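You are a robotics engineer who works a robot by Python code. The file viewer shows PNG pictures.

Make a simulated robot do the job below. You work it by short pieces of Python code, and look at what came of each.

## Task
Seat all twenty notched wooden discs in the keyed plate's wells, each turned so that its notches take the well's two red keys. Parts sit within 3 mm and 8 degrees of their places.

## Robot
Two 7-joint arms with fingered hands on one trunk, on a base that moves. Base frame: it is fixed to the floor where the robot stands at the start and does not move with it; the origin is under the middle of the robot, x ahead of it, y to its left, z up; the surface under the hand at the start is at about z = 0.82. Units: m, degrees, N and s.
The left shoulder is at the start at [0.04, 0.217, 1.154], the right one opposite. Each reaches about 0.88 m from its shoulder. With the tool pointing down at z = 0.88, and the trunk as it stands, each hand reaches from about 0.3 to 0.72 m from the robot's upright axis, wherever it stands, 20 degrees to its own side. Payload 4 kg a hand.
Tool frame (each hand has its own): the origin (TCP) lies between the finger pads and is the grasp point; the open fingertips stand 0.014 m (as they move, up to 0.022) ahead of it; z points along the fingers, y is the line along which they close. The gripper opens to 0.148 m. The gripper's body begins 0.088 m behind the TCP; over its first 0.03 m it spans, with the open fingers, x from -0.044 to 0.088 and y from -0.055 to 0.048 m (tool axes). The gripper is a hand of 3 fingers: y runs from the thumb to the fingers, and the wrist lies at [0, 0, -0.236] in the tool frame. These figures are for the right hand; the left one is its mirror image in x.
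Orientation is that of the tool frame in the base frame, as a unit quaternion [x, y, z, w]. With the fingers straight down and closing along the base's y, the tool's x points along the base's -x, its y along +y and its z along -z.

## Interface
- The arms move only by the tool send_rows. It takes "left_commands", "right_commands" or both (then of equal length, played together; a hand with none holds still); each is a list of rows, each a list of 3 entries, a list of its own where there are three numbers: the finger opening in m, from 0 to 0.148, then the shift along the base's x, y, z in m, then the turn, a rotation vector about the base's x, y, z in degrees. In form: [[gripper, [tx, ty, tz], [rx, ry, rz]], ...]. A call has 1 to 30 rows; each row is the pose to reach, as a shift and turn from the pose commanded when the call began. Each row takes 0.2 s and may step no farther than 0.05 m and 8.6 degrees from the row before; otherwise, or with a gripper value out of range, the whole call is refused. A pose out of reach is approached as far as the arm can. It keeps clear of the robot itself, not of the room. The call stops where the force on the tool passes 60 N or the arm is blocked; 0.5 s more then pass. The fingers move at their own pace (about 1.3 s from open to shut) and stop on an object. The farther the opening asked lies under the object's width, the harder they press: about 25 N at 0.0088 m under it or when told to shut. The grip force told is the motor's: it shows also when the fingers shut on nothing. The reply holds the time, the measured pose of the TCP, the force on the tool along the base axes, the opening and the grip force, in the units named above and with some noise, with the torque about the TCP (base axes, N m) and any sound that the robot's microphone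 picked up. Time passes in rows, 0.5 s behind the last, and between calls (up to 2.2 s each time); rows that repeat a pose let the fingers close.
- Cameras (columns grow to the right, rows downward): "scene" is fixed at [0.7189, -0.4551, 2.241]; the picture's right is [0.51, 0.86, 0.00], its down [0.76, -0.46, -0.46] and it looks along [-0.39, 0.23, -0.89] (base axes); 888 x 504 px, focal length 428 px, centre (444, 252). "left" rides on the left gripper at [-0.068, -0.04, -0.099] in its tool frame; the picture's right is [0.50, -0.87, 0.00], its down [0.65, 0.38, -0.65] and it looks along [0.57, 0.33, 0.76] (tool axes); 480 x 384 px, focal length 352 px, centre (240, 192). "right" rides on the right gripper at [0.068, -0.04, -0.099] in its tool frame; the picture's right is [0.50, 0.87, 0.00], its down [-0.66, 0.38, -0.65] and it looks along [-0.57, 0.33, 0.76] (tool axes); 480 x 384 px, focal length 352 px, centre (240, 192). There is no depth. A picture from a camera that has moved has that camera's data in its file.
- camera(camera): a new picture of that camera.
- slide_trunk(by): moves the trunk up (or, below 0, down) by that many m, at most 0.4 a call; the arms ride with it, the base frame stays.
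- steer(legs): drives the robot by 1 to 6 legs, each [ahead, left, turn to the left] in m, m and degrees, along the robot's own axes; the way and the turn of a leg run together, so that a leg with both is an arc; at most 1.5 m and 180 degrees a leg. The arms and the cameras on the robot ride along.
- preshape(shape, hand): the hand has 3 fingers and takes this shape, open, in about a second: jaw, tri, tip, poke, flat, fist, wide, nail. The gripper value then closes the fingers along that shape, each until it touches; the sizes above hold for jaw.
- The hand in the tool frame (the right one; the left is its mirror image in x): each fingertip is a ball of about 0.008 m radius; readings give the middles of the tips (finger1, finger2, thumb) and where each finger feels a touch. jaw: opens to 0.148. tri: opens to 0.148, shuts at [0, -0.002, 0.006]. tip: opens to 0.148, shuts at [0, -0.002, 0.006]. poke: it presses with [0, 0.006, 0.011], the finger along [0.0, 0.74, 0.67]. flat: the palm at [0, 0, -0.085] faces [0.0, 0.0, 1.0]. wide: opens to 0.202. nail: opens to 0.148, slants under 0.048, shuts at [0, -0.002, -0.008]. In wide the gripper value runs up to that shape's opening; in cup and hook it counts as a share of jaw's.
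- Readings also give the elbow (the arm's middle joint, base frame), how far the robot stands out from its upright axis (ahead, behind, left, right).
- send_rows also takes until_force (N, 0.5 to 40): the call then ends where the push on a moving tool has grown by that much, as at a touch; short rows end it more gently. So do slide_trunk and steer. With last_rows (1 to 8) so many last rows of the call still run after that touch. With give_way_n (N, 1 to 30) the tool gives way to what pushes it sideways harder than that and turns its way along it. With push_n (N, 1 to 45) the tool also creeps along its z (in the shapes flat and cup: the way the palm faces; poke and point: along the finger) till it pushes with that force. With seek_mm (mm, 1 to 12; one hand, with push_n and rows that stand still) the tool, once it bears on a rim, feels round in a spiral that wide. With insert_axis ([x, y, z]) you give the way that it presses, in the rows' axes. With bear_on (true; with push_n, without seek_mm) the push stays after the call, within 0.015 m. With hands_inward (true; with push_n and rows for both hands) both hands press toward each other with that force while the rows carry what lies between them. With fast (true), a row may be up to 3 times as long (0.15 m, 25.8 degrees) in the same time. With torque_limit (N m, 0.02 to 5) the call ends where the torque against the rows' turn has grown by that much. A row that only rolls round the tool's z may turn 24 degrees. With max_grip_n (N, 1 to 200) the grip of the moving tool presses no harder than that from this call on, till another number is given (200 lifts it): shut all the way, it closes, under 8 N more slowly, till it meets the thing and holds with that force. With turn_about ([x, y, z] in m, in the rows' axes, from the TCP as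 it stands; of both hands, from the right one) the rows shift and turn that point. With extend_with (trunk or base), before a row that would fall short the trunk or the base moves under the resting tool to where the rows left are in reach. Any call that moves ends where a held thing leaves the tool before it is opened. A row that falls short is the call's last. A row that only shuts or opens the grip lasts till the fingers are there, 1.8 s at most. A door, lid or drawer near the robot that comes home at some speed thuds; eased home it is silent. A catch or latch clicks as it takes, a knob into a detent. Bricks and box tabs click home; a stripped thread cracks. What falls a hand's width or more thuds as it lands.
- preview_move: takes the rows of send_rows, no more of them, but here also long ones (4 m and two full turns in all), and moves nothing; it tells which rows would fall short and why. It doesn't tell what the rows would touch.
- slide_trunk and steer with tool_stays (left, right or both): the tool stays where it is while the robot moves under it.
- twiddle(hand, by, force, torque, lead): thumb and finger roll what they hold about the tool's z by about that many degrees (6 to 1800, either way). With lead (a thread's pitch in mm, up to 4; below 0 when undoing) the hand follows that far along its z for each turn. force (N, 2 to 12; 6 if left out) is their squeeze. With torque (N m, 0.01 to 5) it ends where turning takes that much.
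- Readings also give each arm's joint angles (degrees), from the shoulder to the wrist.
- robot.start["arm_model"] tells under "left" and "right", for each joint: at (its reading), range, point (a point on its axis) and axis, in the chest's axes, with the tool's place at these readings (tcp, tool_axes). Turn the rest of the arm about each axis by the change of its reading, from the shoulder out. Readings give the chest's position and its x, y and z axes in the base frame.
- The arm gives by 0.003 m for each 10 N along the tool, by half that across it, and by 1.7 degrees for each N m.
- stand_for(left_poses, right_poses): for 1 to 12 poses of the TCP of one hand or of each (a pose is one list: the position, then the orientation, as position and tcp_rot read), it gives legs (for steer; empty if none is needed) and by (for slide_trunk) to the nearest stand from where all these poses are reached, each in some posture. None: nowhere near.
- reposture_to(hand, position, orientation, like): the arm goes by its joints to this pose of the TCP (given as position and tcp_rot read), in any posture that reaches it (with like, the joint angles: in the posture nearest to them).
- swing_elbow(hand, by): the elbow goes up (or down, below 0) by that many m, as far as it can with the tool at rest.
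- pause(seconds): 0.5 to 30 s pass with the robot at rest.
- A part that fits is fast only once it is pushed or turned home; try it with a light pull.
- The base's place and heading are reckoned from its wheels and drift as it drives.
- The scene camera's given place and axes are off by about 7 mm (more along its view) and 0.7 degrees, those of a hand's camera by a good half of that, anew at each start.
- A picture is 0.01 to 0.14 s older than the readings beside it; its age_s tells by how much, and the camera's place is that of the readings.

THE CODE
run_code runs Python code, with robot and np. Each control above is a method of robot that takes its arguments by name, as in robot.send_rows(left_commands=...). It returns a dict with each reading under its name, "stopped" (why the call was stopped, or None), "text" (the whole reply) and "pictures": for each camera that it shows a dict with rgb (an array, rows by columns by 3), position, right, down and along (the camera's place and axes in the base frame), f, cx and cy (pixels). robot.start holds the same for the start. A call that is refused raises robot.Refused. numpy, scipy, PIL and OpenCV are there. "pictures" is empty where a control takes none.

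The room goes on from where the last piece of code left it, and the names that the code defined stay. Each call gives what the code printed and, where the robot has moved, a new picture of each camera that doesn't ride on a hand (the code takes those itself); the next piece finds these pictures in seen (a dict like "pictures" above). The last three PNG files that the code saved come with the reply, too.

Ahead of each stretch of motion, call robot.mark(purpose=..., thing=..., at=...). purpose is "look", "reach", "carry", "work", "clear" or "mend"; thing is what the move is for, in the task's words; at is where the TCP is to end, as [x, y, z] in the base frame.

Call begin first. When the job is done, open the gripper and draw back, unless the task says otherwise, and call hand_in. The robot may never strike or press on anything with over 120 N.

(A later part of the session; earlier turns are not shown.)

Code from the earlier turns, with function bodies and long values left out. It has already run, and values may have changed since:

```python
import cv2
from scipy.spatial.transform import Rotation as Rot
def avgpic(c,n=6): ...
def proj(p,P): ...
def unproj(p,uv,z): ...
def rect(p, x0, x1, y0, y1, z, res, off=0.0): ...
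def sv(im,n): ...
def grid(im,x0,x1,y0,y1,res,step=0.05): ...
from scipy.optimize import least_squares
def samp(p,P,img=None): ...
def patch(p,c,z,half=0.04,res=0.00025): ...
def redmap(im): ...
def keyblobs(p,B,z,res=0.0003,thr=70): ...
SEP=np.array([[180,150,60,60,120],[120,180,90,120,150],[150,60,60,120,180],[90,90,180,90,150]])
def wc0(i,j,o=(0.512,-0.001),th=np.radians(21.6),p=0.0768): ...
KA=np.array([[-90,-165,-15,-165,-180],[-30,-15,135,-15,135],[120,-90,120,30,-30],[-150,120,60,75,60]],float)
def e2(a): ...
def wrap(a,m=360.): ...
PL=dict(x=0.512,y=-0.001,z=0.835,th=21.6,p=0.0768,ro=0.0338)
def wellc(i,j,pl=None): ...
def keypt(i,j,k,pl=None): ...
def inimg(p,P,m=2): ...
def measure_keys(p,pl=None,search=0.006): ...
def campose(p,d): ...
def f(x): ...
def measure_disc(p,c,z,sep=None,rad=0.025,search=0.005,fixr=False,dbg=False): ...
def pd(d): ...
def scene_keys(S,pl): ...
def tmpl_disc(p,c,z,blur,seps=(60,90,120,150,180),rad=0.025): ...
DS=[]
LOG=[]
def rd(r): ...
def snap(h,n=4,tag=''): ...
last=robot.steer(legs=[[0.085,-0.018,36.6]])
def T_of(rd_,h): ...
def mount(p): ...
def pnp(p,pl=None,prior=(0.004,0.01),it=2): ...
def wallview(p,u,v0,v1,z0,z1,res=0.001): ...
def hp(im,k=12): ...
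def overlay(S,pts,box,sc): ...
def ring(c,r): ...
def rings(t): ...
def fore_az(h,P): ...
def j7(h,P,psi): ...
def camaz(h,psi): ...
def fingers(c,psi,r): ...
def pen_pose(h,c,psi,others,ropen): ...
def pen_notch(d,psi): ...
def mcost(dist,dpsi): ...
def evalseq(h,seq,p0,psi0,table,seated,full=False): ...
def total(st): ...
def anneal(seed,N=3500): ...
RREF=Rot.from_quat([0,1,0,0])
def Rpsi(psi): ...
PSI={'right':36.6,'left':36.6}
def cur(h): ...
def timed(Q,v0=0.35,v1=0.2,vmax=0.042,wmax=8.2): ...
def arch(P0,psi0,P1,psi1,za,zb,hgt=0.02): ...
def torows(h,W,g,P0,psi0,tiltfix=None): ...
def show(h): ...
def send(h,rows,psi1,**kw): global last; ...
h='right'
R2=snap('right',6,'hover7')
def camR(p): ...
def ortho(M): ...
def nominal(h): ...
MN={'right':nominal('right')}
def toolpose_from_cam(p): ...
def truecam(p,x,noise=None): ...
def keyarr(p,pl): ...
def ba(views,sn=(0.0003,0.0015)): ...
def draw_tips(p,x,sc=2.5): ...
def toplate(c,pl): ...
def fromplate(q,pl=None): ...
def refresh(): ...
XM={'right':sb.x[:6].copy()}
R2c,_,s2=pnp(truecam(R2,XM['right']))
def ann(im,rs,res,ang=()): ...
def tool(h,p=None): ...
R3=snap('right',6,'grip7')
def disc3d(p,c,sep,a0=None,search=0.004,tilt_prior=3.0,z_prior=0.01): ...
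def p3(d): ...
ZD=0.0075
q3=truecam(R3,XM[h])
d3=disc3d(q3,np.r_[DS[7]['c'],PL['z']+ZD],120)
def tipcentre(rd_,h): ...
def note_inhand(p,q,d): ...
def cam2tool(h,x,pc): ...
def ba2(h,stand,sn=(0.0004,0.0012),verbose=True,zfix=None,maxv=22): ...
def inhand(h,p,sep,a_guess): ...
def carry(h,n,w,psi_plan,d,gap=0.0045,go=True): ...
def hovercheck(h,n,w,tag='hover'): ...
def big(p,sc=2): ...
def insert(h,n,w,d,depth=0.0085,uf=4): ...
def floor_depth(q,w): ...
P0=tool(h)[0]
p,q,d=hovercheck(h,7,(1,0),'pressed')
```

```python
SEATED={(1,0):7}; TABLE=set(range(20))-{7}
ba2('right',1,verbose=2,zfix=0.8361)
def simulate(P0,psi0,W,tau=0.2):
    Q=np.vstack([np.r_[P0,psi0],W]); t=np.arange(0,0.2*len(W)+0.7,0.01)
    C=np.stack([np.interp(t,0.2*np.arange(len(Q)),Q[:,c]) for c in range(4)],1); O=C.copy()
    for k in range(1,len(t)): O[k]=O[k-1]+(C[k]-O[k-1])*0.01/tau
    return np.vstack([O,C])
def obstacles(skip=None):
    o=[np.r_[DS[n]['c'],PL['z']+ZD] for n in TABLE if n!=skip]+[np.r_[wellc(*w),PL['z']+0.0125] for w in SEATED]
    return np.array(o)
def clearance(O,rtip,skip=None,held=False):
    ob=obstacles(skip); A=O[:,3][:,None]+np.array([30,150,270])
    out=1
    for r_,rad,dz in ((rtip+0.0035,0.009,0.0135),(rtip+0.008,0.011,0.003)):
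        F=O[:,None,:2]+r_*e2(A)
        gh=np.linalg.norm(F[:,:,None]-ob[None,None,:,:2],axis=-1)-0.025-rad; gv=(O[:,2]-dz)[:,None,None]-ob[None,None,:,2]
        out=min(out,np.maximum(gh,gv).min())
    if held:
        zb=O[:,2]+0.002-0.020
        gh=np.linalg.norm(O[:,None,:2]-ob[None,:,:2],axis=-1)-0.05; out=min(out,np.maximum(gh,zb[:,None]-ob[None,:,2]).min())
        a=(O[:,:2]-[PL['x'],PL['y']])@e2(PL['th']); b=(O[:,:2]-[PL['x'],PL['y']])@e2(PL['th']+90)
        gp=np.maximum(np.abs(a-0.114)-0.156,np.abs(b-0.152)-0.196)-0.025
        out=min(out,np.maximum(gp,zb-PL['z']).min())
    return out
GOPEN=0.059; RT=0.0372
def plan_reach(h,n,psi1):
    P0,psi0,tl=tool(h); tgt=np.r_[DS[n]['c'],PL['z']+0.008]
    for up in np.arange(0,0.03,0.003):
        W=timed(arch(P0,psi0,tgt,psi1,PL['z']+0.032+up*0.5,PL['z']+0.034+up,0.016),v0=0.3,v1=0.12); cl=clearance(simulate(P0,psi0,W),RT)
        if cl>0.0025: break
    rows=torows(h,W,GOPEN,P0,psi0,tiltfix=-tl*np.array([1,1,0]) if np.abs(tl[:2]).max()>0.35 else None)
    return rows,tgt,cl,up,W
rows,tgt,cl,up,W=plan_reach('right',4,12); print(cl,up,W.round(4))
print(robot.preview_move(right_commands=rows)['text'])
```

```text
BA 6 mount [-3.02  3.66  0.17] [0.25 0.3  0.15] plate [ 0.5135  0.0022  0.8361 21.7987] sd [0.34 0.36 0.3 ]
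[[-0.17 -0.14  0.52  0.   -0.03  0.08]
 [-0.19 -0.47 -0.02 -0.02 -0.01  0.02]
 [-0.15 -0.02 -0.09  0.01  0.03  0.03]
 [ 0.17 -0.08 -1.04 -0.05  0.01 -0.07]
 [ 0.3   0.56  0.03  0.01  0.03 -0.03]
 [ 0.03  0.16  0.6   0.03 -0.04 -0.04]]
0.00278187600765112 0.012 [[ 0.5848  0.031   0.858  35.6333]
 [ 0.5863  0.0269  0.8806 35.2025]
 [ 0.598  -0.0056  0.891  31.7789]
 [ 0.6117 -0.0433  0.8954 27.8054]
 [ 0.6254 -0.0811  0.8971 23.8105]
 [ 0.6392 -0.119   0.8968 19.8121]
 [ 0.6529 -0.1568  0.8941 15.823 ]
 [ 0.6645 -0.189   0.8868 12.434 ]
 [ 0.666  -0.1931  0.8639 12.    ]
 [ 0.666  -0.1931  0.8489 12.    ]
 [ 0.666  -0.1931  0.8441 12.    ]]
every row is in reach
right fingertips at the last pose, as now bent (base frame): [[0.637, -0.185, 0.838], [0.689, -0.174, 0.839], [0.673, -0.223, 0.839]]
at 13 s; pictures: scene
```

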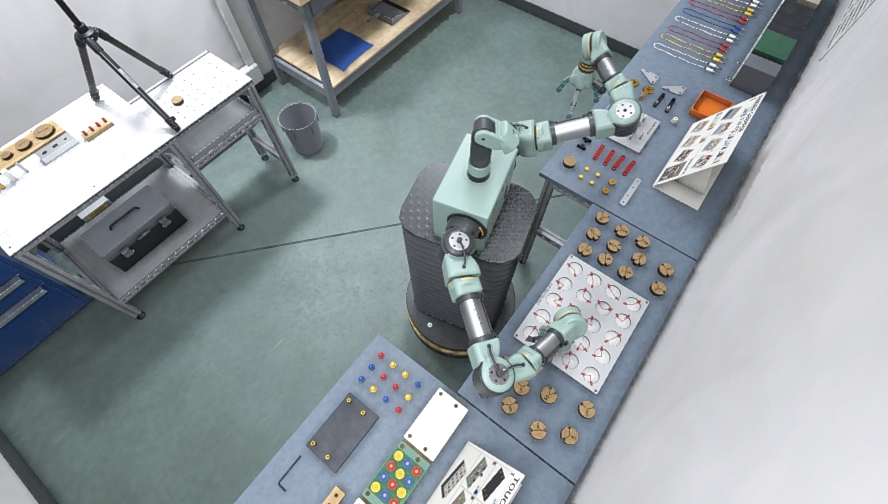

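```python
def tool(h,p=None):
    p=p or [q for q in LOG if q['hand']==h][-1]
    t,Rt=toolpose_from_cam(p); t2,R2_=T_of(p['rd'],h); t=(t+t2)/2
    if 'tpnp' in p: t=0.35*t+0.65*p['tpnp']
    M=Rt@RREF.inv().as_matrix()
    psi=np.degrees(np.arctan2(M[1,0]-M[0,1],M[0,0]+M[1,1])); psi=PSI[h]+wrap(psi-PSI[h])
    return t,float(psi),(Rot.from_matrix(Rt)*Rpsi(psi).inv()).as_rotvec(degrees=True)
def located(p,h):
    q0=truecam(p,XM[h]); q,mk,s=pnp(q0,prior=(0.0006,0.0015)); p['keys']=mk
    if len(mk)>=4:
        t,Rt=toolpose_from_cam(p); p['tpnp']=q['position']-Rot.from_rotvec(s.x[3:]).apply(q0['position']-t)
    return q,mk,s
def hovercheck(h,n,w,tag='hover'):
    p=snap(h,6,tag); q,mk,s=located(p,h)
    t,Rt=toolpose_from_cam(p); aw=PL['th']+KA[w]
    if DS[n]['sep']==180: aw=aw+180*round((DS[n].get('a_now',aw)-aw)/180)
    d=disc3d(q,t+Rt@np.r_[tipcentre(p['rd'],h),-0.0015],DS[n]['sep'],aw); note_inhand(p,q,d)
    bottom=d['c']-0.0195*d['n_']; mid=d['c']-0.010*d['n_']
    d['err']=np.r_[wellc(*w)-(mid[:2]+bottom[:2])/2,PL['z']-bottom[2]]; d['erra']=aw-d['a']; d['off']=cam2tool(h,XM[h],p['dcam']); d['top']=d['c'][2]-PL['z']
    print(' %s: keys'%tag,len(mk),None if s is None else ((s.x[:3]*1e3).round(1),round(float(np.std(s.fun[:-6])*0.12),2)),'tilt',d['tilt'].round(1),'sc %.2f n %d'%(d['score'],d['n']),'off',(d['off']*1e3).round(1),'ERR',(d['err'][:2]*1e3).round(2),'%.2f deg, top %.1f'%(d['erra'],d['top']*1e3))
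    return p,q,d
def check(h,rows):
    pv=robot.preview_move(**{h+'_commands':rows[:30]})['text']
    if 'every row is in reach' not in pv or len(rows)>30: print(pv,len(rows)); raise RuntimeError('not in reach')
def pick(h,n,psi1,release=None):
    rows,tgt,cl,up,W=plan_reach(h,n,psi1); print('reach',n,'psi',psi1,'clear %.1f up %.0f rows %d'%(cl*1e3,up*1e3,len(rows)),tgt.round(4))
    assert cl>0.002
    if release is not None: rows=[[GOPEN,[0,0,0],[0,0,0]]]+rows
    rows.append([0.035]+rows[-1][1:]); check(h,rows)
    robot.mark(purpose='reach',thing='notched wooden disc (%d)'%DS[n]['sep'],at=[float(x) for x in tgt])
    send(h,rows,psi1,max_grip_n=12); TABLE.discard(n)
    p=snap(h,6,'grip'); located(p,h)
    d=inhand(h,p,DS[n]['sep'],DS[n]['a']); print(' grip',p3(d),'off',(d['off']*1e3).round(1),'turned %.1f'%(d['a']-DS[n]['a']),'touch z',[x[2] if x else None for x in last.get(h+'_touch',[])])
    return p,d
def carry(h,n,w,psi_plan,d,gap=0.0045):
    P0,psi0,tl=tool(h); per=180 if DS[n]['sep']==180 else 360
    D=wrap(PL['th']+KA[w]-d['a'],per); D+=per*round((psi_plan-psi0-D)/per); psi1=psi0+D; DS[n]['a_now']=d['a']+D
    tgt=np.r_[wellc(*w),PL['z']+0.0195+gap]-Rpsi(psi1).apply(d['off'])
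    for up in np.arange(0,0.03,0.003):
        W=timed(arch(P0,psi0,tgt,psi1,PL['z']+0.030+up*0.7,PL['z']+0.036+up,0.016),v0=0.3,v1=0.15); cl=clearance(simulate(P0,psi0,W),0.0305,held=True)
        if cl>0.0035: break
    rows=torows(h,W,0.035,P0,psi0,tiltfix=-tl*np.array([1,1,0]) if np.abs(tl[:2]).max()>0.35 else None)
    print('carry',n,'->',w,'turn %.1f'%D,'psi %.1f'%psi1,'clear %.1f up %.0f rows %d'%(cl*1e3,up*1e3,len(rows)),tgt.round(4))
    assert cl>0.002; check(h,rows)
    robot.mark(purpose='carry',thing='notched wooden disc (%d)'%DS[n]['sep'],at=[float(x) for x in tgt-[0,0,gap+0.007]])
    send(h,rows,psi1)
    return hovercheck(h,n,w)
def insert(h,n,w,d,uf=9):
    P0,psi0,tl=tool(h); e=d['err']; tot=0.0115-d['top']
    zs=[-0.0007,-0.0025]
    while zs[-1]>tot+1e-4: zs.append(max(zs[-1]-0.003,tot))
    W=np.array([[P0[0]+e[0],P0[1]+e[1],P0[2]+z,psi0+d['erra']] for z in zs])
    send(h,torows(h,W,0.035,P0,psi0),psi0+d['erra'],until_force=uf)
    return hovercheck(h,n,w,'seated')
def report(h):
    for l in last['text'].split('\n'):
        if any(k in l for k in('sound','heard','thud','click','left the','slid')): print('!!',l)
p,d=pick('right',4,12,release=True); report('right')
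sv(big(p,2),'a.png')
```

```text
reach 4 psi 12 clear 2.5 up 9 rows 11 [ 0.666  -0.1931  0.8441]
t=17.9 right pos [ 0.665  -0.1919  0.8465] psi 12.2 tilt [0.09 0.24] F [0.1, 0.6, 0.7] w 0.0479 gf 11.8 j [80.9, 88.2, -94.7, 109.6, -122.2, 91.7, 109.0] stop: None
 grip c=[ 0.667  -0.1937  0.8436] tilt=[-0.7  0.7] a=80.5 da=0.4 sc=0.59 n=101 rms=0.04 off [-0.5 -1.1  2.1] turned 0.3 touch z [0.0064, 0.0076, 0.0061]
at 18 s; pictures: scene, a.png
```

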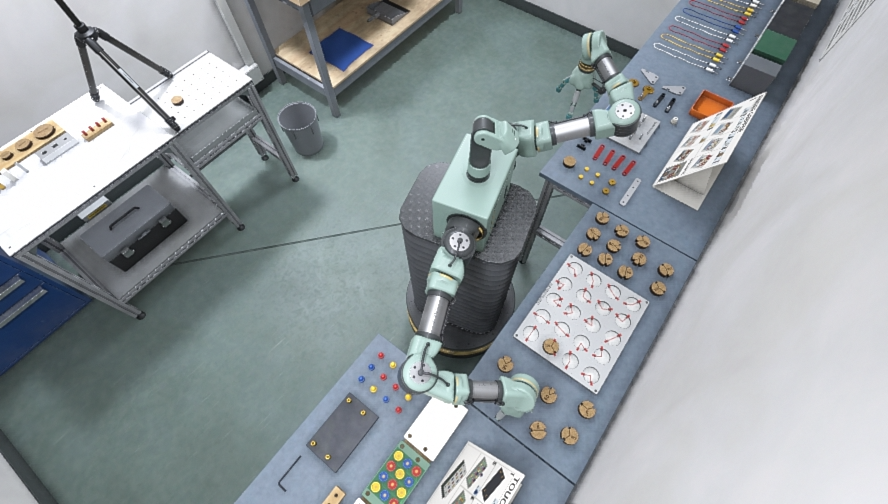

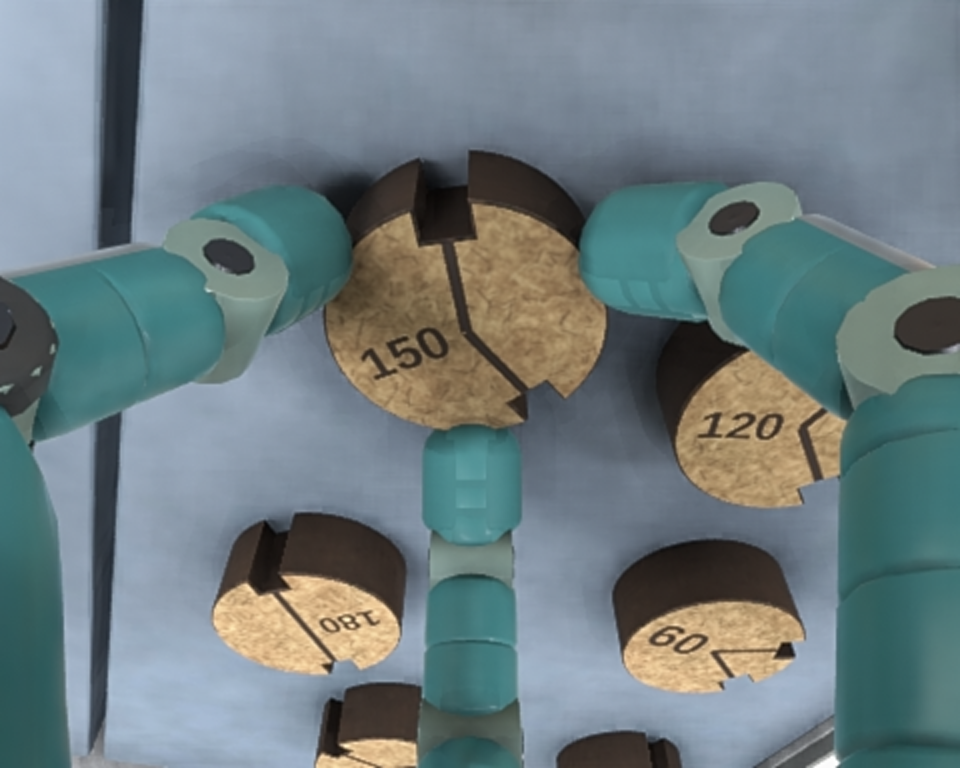

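```python
print(last['right_fingertips'],last['right_touch'],last['right_wrist_torque'],last['chest position'],last['chest axes'])
pA=LOG[-1]; pB=[x for x in LOG if x['tag']=='grip7'][0]
crop=lambda p:cv2.resize(np.clip(p['rgb'],0,255).astype(np.uint8)[60:290,130:350],None,fx=4,fy=4,interpolation=cv2.INTER_CUBIC)
sv(np.hstack([crop(pA),crop(pB)]),'a.png')
sv(draw_tips(R2,XM['right'],2.5),'b.png')
```

```text
[[0.0258, 0.0144, 0.0049], [-0.0263, 0.0149, 0.0045], [-0.0003, -0.0313, 0.0046]] [[0.0219, 0.0118, 0.0064], [-0.0216, 0.0116, 0.0076], [0.0004, -0.0265, 0.0061]] [0.01, -0.01, 0.0] [0.0895, 0.0107, 1.1573] [[0.8039, 0.5947, -0.0032], [-0.5947, 0.8039, 0.0006], [0.0029, 0.0014, 1.0]]
at 18 s; pictures: a.png, b.png
```

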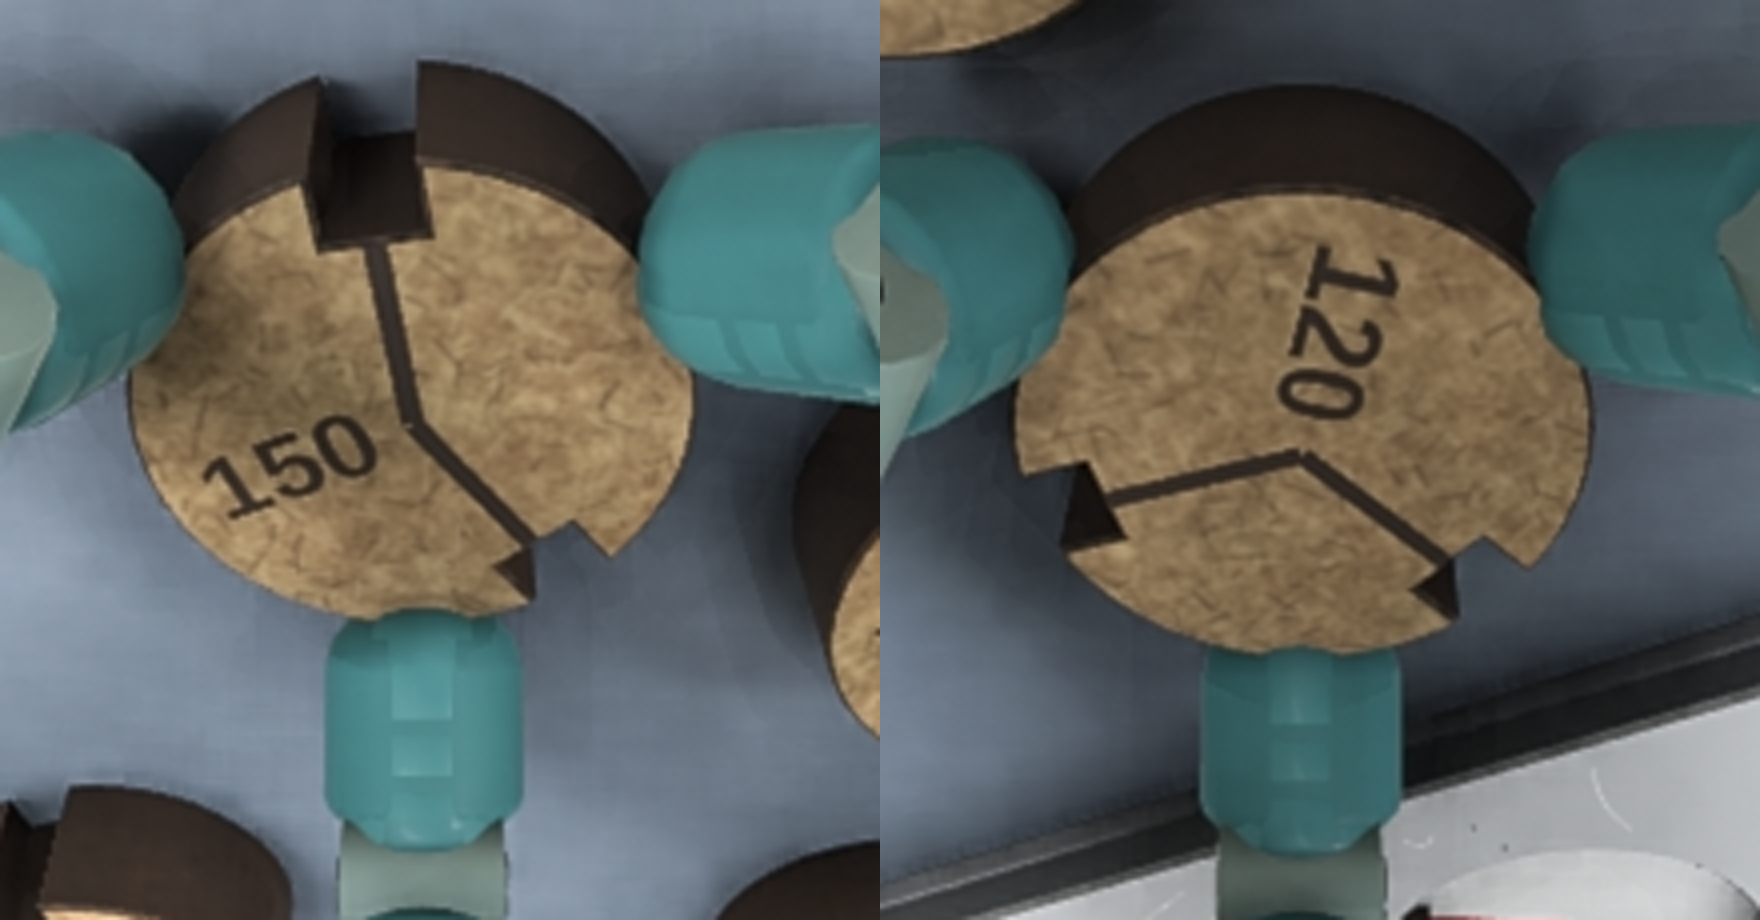

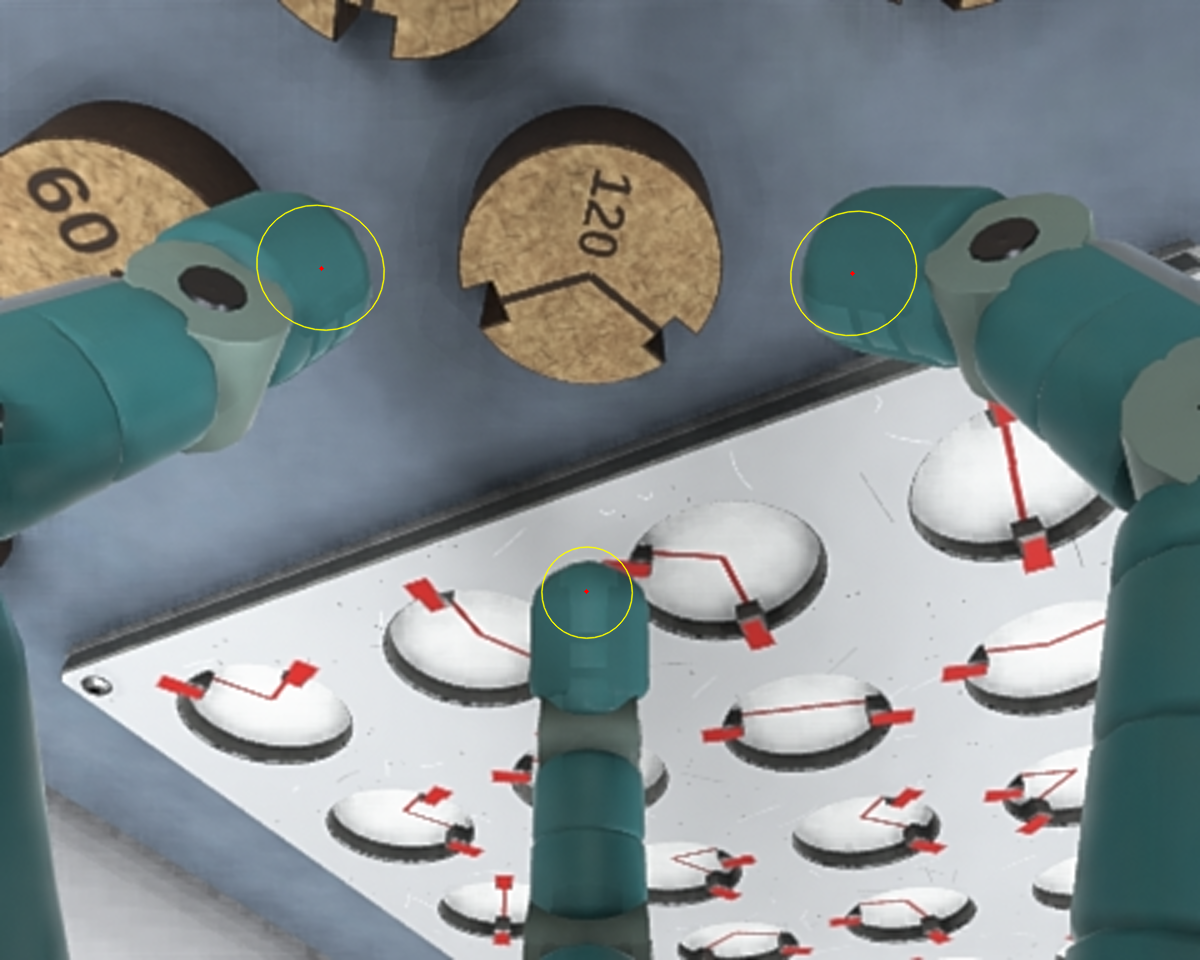

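```python
ba2('right',1,zfix=0.8322)
sv(draw_tips(R2,XM['right'],2),'b.png')
GOPEN=0.060; RT=0.038; ZG=0.0092   # TCP over the plate's top at the grip
h='right'; pA=LOG[-1]; d=inhand(h,pA,150,80.5); P0,psi0,tl=tool(h); print(d['off'],P0)
dz=-(d['off'][2]-0.0018); print('down',dz)
robot.mark(purpose='mend',thing='notched wooden disc (150)',at=[float(x) for x in P0+[0,0,dz]])
send(h,[[0.058,[0,0,0],[0,0,0]],[0.058,[0,0,dz*0.8],[0,0,0]],[0.058,[0,0,dz],[0,0,0]],[0.035,[0,0,dz],[0,0,0]]],PSI[h],max_grip_n=12)
p=snap(h,6,'grip'); d=inhand(h,p,150,80.5); print(p3(d),d['off']*1e3,last['right_fingertips'],last['right_touch'])
sv(big(p,2),'a.png')
```

```text
BA 6 mount [-3.01  3.71  4.07] [0.25 0.3  0.15] plate [ 0.5135  0.0022  0.8322 21.7969] sd [0.31 0.33 0.3 ]
[-0.0004404  -0.00110727  0.00597364] [ 0.66567844 -0.19228572  0.84607385]
down -0.004173637681714705
t=20.5 right pos [ 0.6655 -0.193   0.8409] psi 12.2 tilt [0.09 0.24] F [-0.9, 0.7, 0.0] w 0.0478 gf 12.0 j [80.1, 87.9, -95.1, 109.1, -122.0, 90.4, 109.4] stop: None
c=[ 0.6676 -0.1934  0.8401] tilt=[-0.5  0.4] a=80.7 da=0.5 sc=0.60 n=104 rms=0.04 [-0.06295621  0.34428707 -0.53628884] [[0.0272, 0.016, 0.0052], [-0.0275, 0.0153, 0.0045], [-0.0004, -0.0293, 0.0049]] [[0.0215, 0.0133, 0.0046], [-0.0223, 0.0124, 0.0041], [0.0006, -0.0235, 0.0047]]
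at 21 s; pictures: scene, b.png, a.png
```

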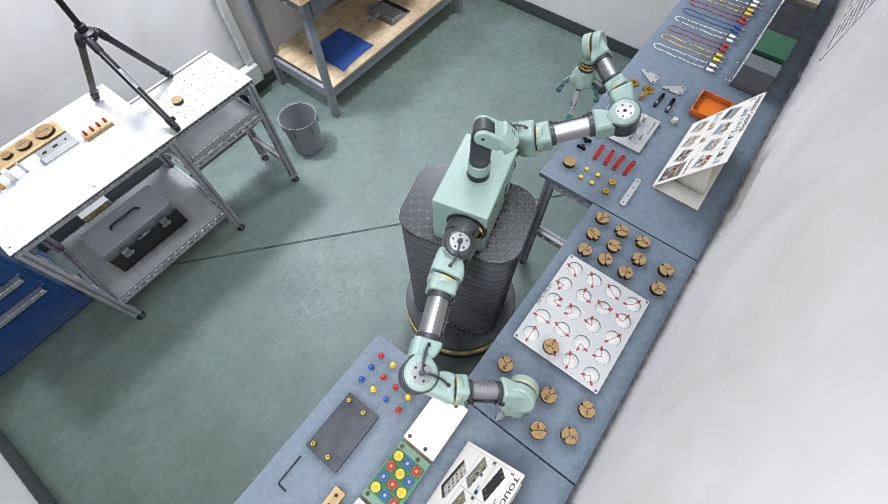

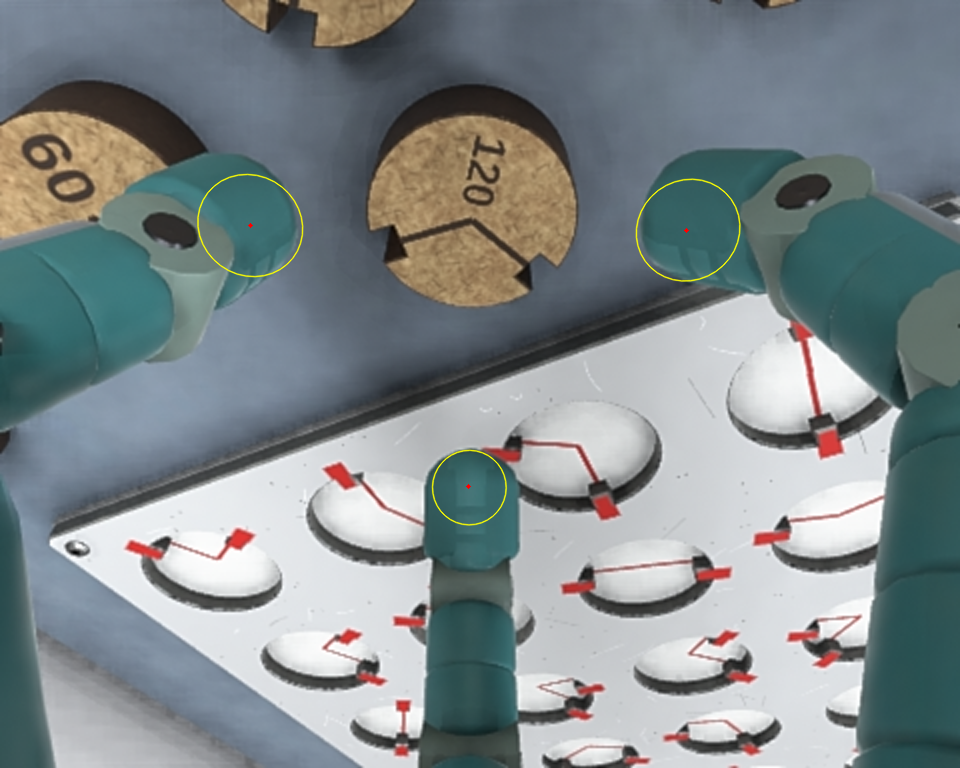

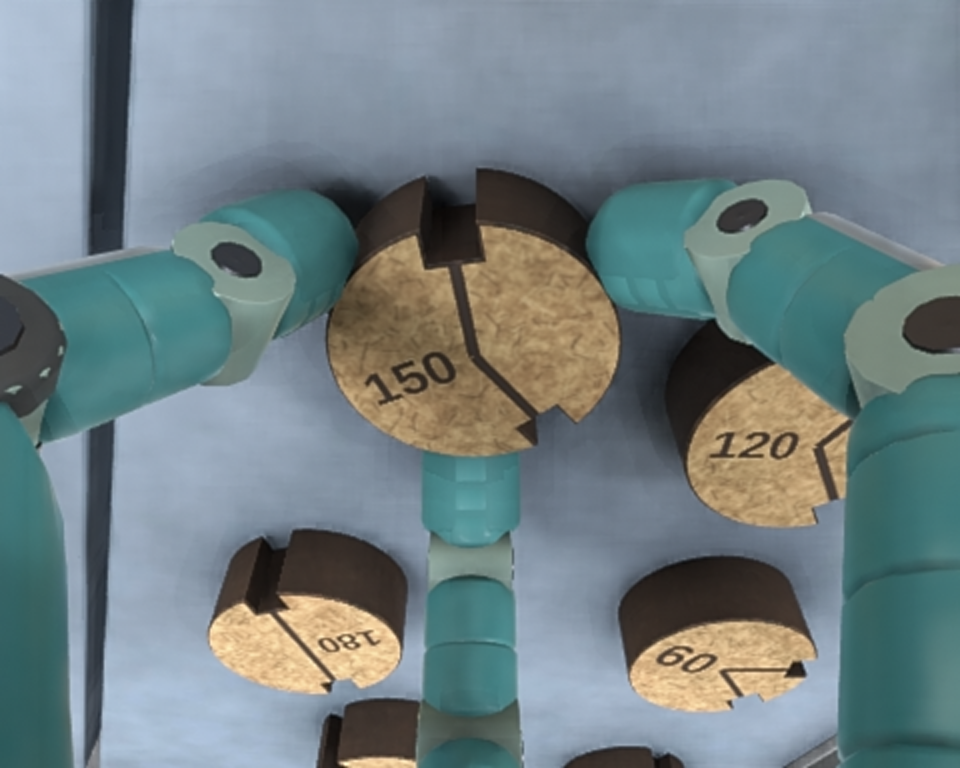

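```python
def clearance(O,rtip,skip=None,held=False):
    ob=obstacles(skip); A=O[:,3][:,None]+np.array([30,150,270]); out=1
    for r_,rad,dz in ((rtip+0.001,0.009,0.0142),(rtip+0.005,0.0105,0.002)):
        F=O[:,None,:2]+r_*e2(A)
        gh=np.linalg.norm(F[:,:,None]-ob[None,None,:,:2],axis=-1)-0.025-rad; gv=(O[:,2]-dz)[:,None,None]-ob[None,None,:,2]
        out=min(out,np.maximum(gh,gv).min())
    if held:
        zb=O[:,2]-0.0205
        gh=np.linalg.norm(O[:,None,:2]-ob[None,:,:2],axis=-1)-0.05; out=min(out,np.maximum(gh,zb[:,None]-ob[None,:,2]).min())
        a=(O[:,:2]-[PL['x'],PL['y']])@e2(PL['th']); b=(O[:,:2]-[PL['x'],PL['y']])@e2(PL['th']+90)
        gp=np.maximum(np.abs(a-0.114)-0.156,np.abs(b-0.152)-0.196)-0.025
        out=min(out,np.maximum(gp,zb-PL['z']+0.002).min())
    return out
def carry(h,n,w,psi_plan,d,gap=0.005):
    P0,psi0,tl=tool(h); per=180 if DS[n]['sep']==180 else 360
    D=wrap(PL['th']+KA[w]-d['a'],per); D+=per*round((psi_plan-psi0-D)/per); psi1=psi0+D; DS[n]['a_now']=d['a']+D
    tgt=np.r_[wellc(*w),PL['z']+0.0195+gap]-Rpsi(psi1).apply(d['off'])
    for up in np.arange(0,0.03,0.003):
        W=timed(arch(P0,psi0,tgt,psi1,PL['z']+0.033+up*0.7,PL['z']+0.039+up,0.016),v0=0.3,v1=0.15); cl=clearance(simulate(P0,psi0,W),0.0305,held=True)
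        if cl>0.004: break
    rows=torows(h,W,0.035,P0,psi0,tiltfix=-tl*np.array([1,1,0]) if np.abs(tl[:2]).max()>0.35 else None)
    print('carry',n,'->',w,'turn %.1f'%D,'psi %.1f'%psi1,'clear %.1f up %.0f rows %d'%(cl*1e3,up*1e3,len(rows)),tgt.round(4))
    assert cl>0.002; check(h,rows)
    robot.mark(purpose='carry',thing='notched wooden disc (%d)'%DS[n]['sep'],at=[float(x) for x in tgt-[0,0,gap+0.007]])
    send(h,rows,psi1); report(h)
    return hovercheck(h,n,w)
p,q,d=carry('right',4,(2,0),73.6,d)
sv(big(p,2),'a.png')
```

```text
carry 4 -> (2, 0) turn 61.1 psi 73.2 clear 5.5 up 0 rows 12 [0.6549 0.0585 0.8562]
t=24.3 right pos [0.6538 0.0594 0.8563] psi 73.2 tilt [0.18 0.14] F [0.5, -0.4, -0.1] w 0.0478 gf 12.0 j [86.3, 53.0, -96.6, 102.8, -123.8, 97.0, 74.3] stop: None
 hover: keys 9 (array([-1.1,  0.4,  0.4]), 0.17) tilt [ 0.  -0.2] sc 0.60 n 106 off [ 0.   0.2 -0.2] ERR [ 1.21 -0.88] -0.45 deg, top 24.0
at 24 s; pictures: scene, a.png
```

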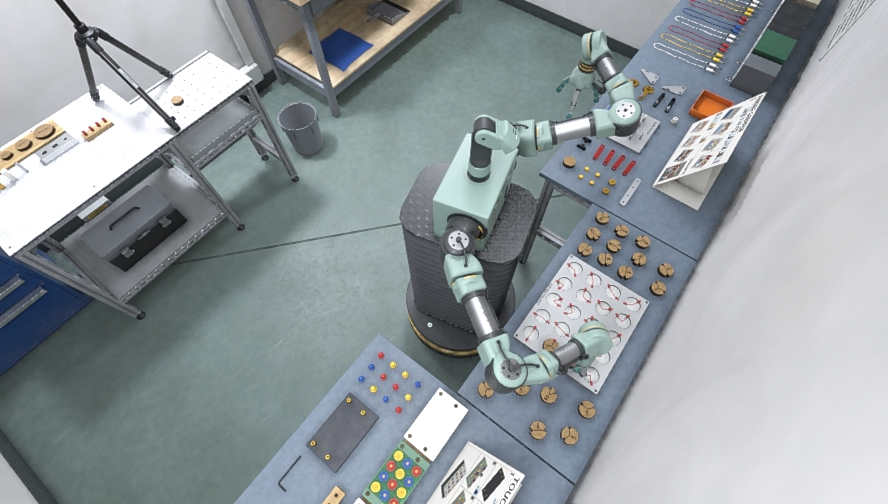

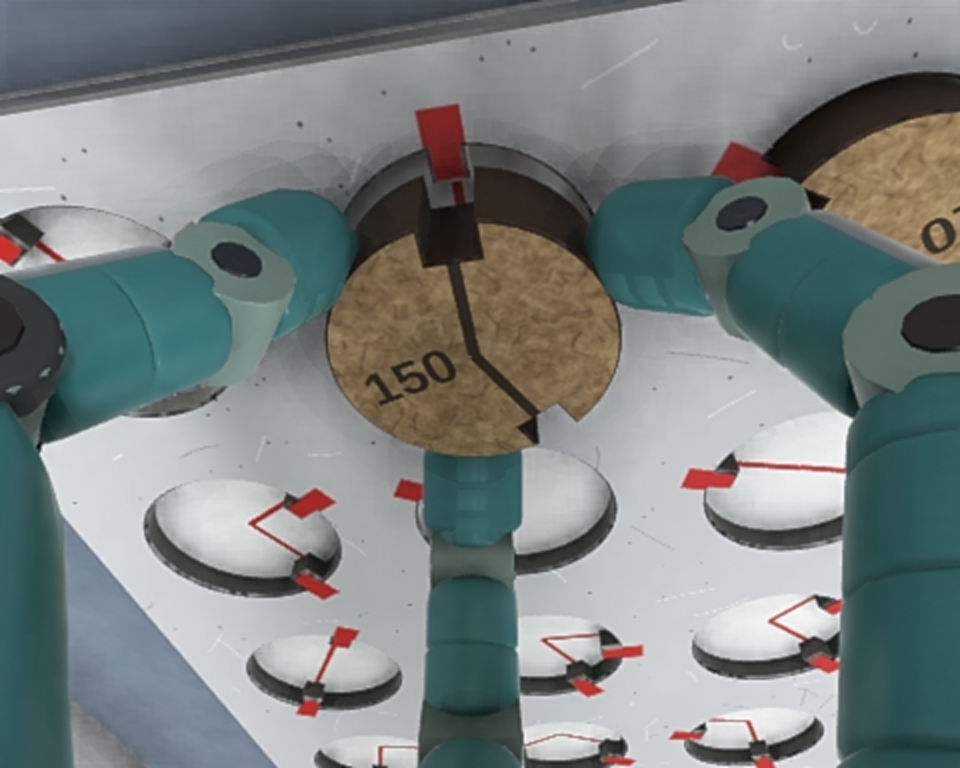

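```python
def insert(h,n,w,d,uf=9,gain=0.8):
    P0,psi0,tl=tool(h); e=d['err']*gain; tot=0.0115-d['top']
    assert np.hypot(*d['err'][:2])<0.006 and abs(d['erra'])<5 and d['score']>0.4 and np.abs(d['tilt']).max()<3
    zs=[-0.0007,-0.0025]
    while zs[-1]>tot+1e-4: zs.append(max(zs[-1]-0.003,tot))
    W=np.array([[P0[0]+e[0],P0[1]+e[1],P0[2]+z,psi0+d['erra']] for z in zs])
    send(h,torows(h,W,0.035,P0,psi0),psi0+d['erra'],until_force=uf); report(h)
    return hovercheck(h,n,w,'seated')
p,q,d=insert('right',4,(2,0),d); print(last['right_touch'])
sv(big(p,2),'a.png')
```

```text
t=26.1 right pos [0.656  0.0591 0.8476] psi 72.4 tilt [-0.14  0.18] F [-2.9, -1.5, 7.3] w 0.0478 gf 11.8 j [87.4, 52.5, -99.5, 101.6, -122.2, 94.4, 75.2] stop: None
 seated: keys 7 (array([-1.1,  0.4,  0.5]), 0.12) tilt [-0.2 -0.3] sc 0.60 n 107 off [-0.1  0.9 -0.3] ERR [-0.24  0.12] 0.36 deg, top 14.3
[[0.0233, 0.0137, 0.008], [-0.0233, 0.0142, 0.0079], [0.0001, -0.0232, 0.0051]]
at 26 s; pictures: scene, a.png
```

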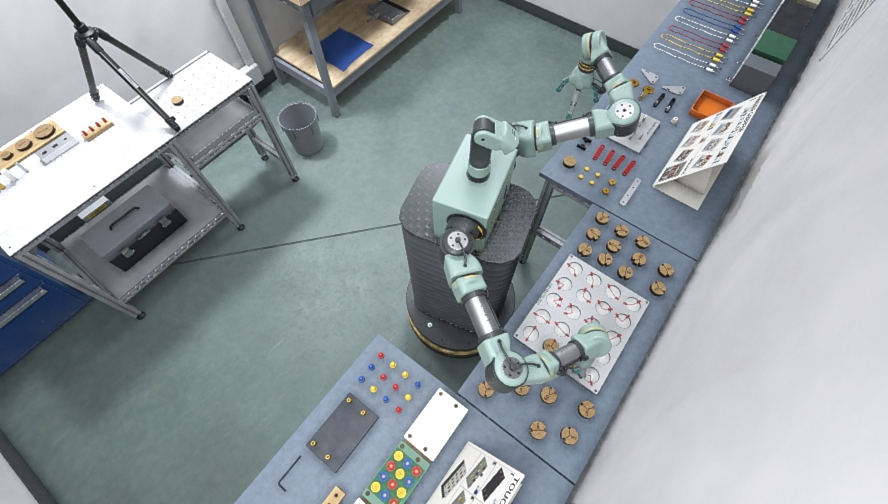

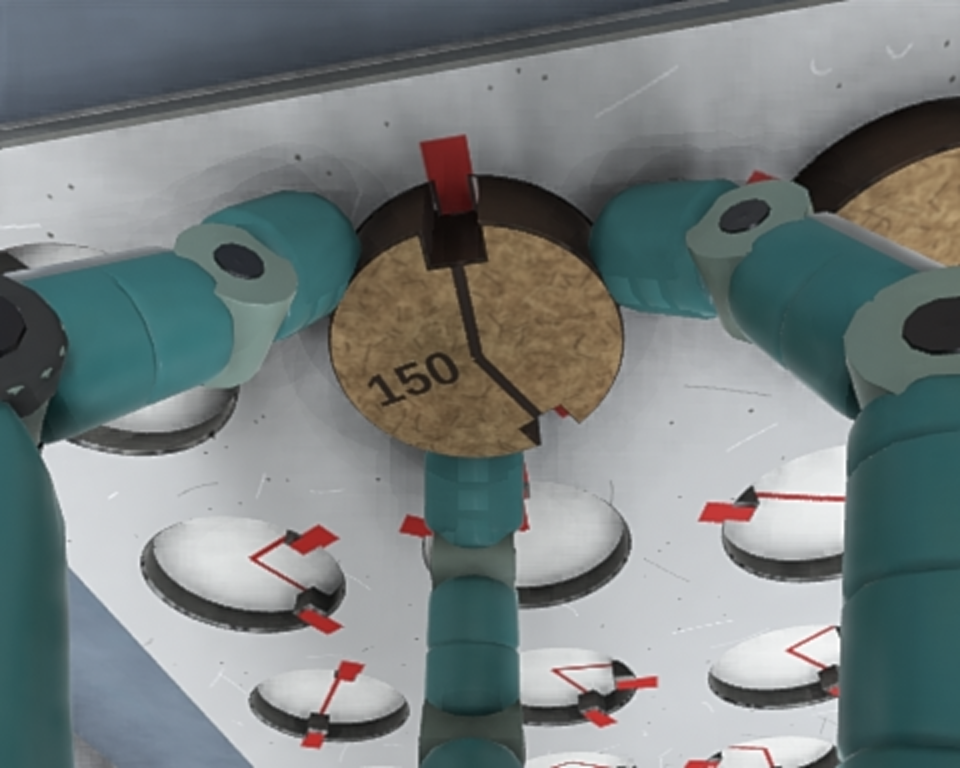

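```python
def cmdpose(h):
    P0,psi0,tl=tool(h); F=np.array(last[h+'_contact_force'])
    if np.linalg.norm(F)>1.8: P0=P0-F*np.array([0.00015,0.00015,0.0003])
    return P0,psi0,tl
def reach(h,n,psi1,release=True,g0=None):
    Pc,psi0,tl=cmdpose(h); P0=tool(h)[0]+([0,0,0.001] if release else 0); tgt=np.r_[DS[n]['c'],PL['z']+0.028]
    for up in np.arange(0,0.03,0.003):
        W=timed(arch(P0,psi0,tgt,psi1,PL['z']+0.032+up,PL['z']+0.032+up,0.014),v0=0.3,v1=0.2); cl=clearance(simulate(P0,psi0,W),RT)
        if cl>0.0035: break
    rows=torows(h,W,GOPEN if g0 is None else np.linspace(g0,GOPEN,len(W)+1)[1:],Pc,psi0,tiltfix=-tl*np.array([1,1,0]) if np.abs(tl[:2]).max()>0.35 else None)
    if release: rows=[[GOPEN,[0,0,round(float(P0[2]-Pc[2]),5)],[0,0,0]]]+rows
    print('reach',n,'psi',psi1,'clear %.1f up %.0f rows %d'%(cl*1e3,up*1e3,len(rows)),tgt.round(4))
    assert cl>0.002; check(h,rows)
    robot.mark(purpose='reach',thing='notched wooden disc (%d)'%DS[n]['sep'],at=[float(x) for x in np.r_[DS[n]['c'],PL['z']+0.01]])
    send(h,rows,psi1); report(h)
    return lookdisc(h,n)
def lookdisc(h,n):
    p=snap(h,6,'above'); q,mk,s=located(p,h)
    d=disc3d(q,np.r_[DS[n]['c'],PL['z']+ZD],DS[n]['sep'],DS[n]['a'],search=0.005)
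    d['off']=cam2tool(h,XM[h],camR(q).T@(d['c']-q['position']))
    print(' above: keys',len(mk),p3(d),'off',(d['off']*1e3).round(1),'vs map',((d['c'][:2]-DS[n]['c'])*1e3).round(1),'%.1f'%(d['a']-DS[n]['a']))
    DS[n]['q']=toplate(d['c'],PL); DS[n]['ar']=d['a']-PL['th']; refresh()
    return p,q,d
def grip(h,n,d):
    P0,psi0,tl=tool(h); assert d['score']>0.4 and np.hypot(*d['off'][:2])<0.008
    e=Rpsi(psi0).apply(d['off']-np.r_[-0.0002,-0.0002,0.0024])
    fr=np.array([0.3,0.7,0.93,1.0]); fx=np.array([0.85,0.85,0.85,0.85])
    W=np.c_[P0[:2]+fx[:,None]*e[:2],P0[2]+fr*e[2],np.full(4,psi0)]
    rows=torows(h,W,GOPEN,P0,psi0); rows.append([0.035]+rows[-1][1:])
    send(h,rows,psi0,max_grip_n=12); TABLE.discard(n); report(h)
    p=snap(h,6,'grip'); located(p,h)
    d=inhand(h,p,DS[n]['sep'],DS[n]['a']); print(' grip',p3(d),'off',(d['off']*1e3).round(1),'turned %.1f'%(d['a']-DS[n]['a']),'touch z',[x[2] if x else None for x in last.get(h+'_touch',[])])
    return p,d
SEATED[(2,0)]=4; ba2('right',1,zfix=0.8322)
print([(round(float(j7('right',p['rd']['right_position'][:2],tool('right',p)[1]))),p['rd']['right_joint angles'][6]) for p in LOG if p['hand']=='right' and p['stand']==1])
p,q,d=reach('right',0,30)
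sv(big(p,2),'a.png')
```

```text
BA 8 mount [-3.07  4.23  4.  ] [0.23 0.27 0.26] plate [ 0.5135  0.0026  0.8322 21.7033] sd [0.25 0.27 0.3 ]
[(134, 133.7), (75, 85.3), (75, 90.2), (112, 123.7), (112, 123.5), (112, 123.7), (94, 109.0), (94, 109.4), (61, 74.3), (62, 75.2)]
reach 0 psi 30 clear 3.8 up 15 rows 11 [ 0.8308 -0.0877  0.8602]
t=28.9 right pos [ 0.8299 -0.0908  0.8589] psi 29.8 tilt [0.08 0.14] F [-0.6, -0.6, 0.0] w 0.0593 gf 0.1 j [86.6, 57.9, -96.2, 61.5, -116.5, 97.0, 70.6] stop: None
 above: keys 0 c=[ 0.8318 -0.0871  0.84  ] tilt=[-0.5  0.3] a=147.2 da=-0.1 sc=0.60 n=155 rms=0.08 off [-1.1  3.3 18.3] vs map [1.  0.6] -1.5
at 29 s; pictures: scene, a.png
```

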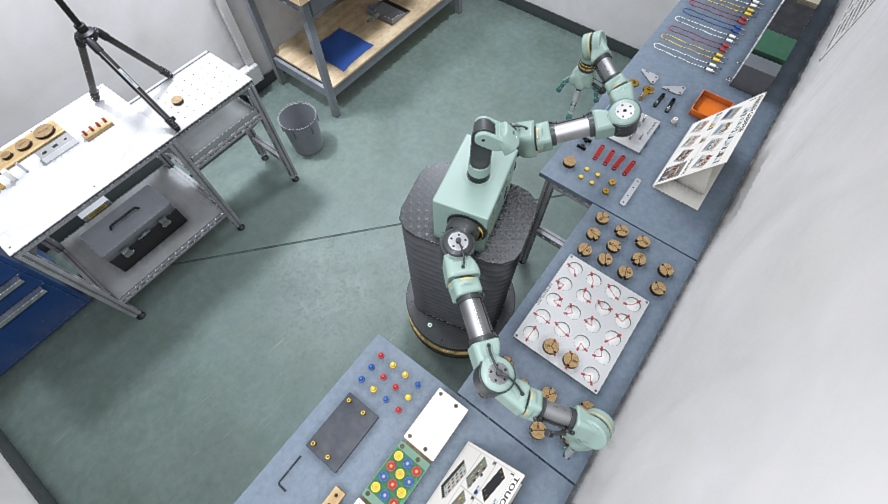

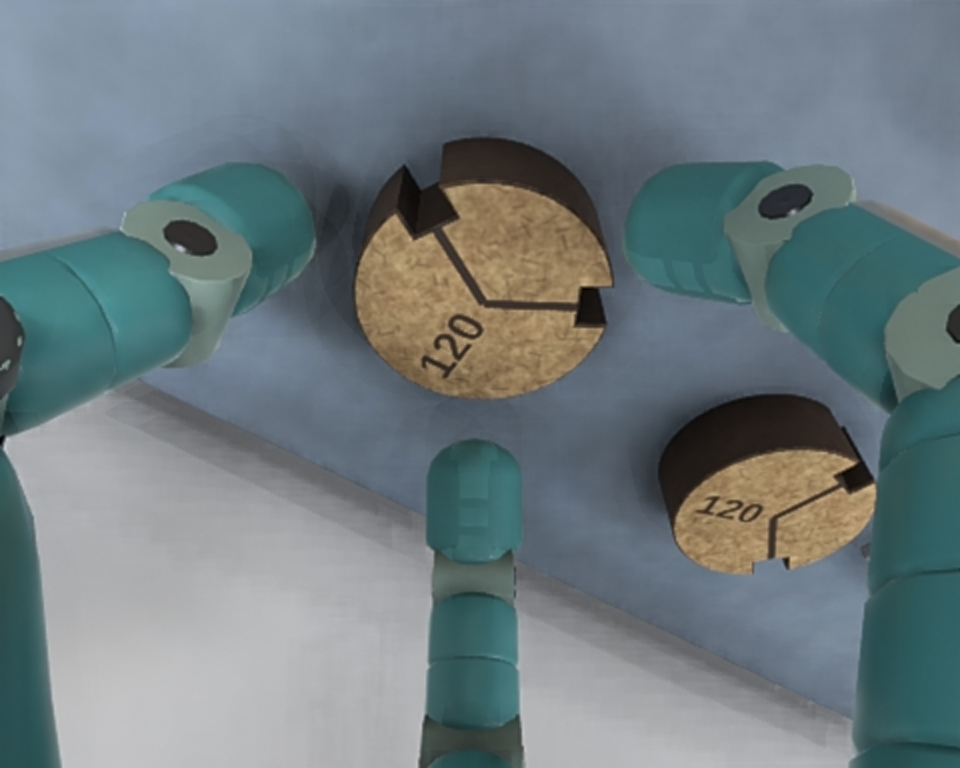

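```python
h='right'
p,d=grip(h,0,d); assert -1.5e-3<d['off'][2]<3.2e-3
p,q,d=carry(h,0,(0,4),83,d)
print([(m['i'],m['j'],m['k']) for m in p['keys']])
sv(big(p,2),'a.png')
```

```text
t=31.2 right pos [ 0.8304 -0.0866  0.8426] psi 29.8 tilt [-0.06  0.22] F [-0.1, 0.3, 0.0] w 0.0454 gf 12.1 j [84.6, 57.2, -95.7, 60.9, -116.1, 95.1, 71.6] stop: None
 grip c=[ 0.8304 -0.0872  0.8393] tilt=[-0.4  0.4] a=147.7 da=-0.2 sc=0.60 n=101 rms=0.05 off [-0.2  0.6  2.3] turned 0.5 touch z [0.0059, 0.006, 0.0055]
carry 0 -> (0, 4) turn 54.0 psi 84.0 clear 8.3 up 0 rows 18 [0.4016 0.2848 0.859 ]
t=36.2 right pos [0.4    0.2849 0.8622] psi 83.9 tilt [ 0.16 -0.01] F [-0.3, -0.2, -0.8] w 0.0454 gf 11.8 j [86.3, 9.2, -96.0, 103.5, -127.0, 101.7, 105.9] stop: None
 hover: keys 1 (array([ 0.7, -0.4, -0.2]), 0.0) tilt [-0.1 -0.3] sc 0.59 n 100 off [-0.7  0.8  2.8] ERR [ 0.76 -0.41] 0.03 deg, top 26.2
[(0, 4, 1)]
at 36 s; pictures: scene, a.png
```

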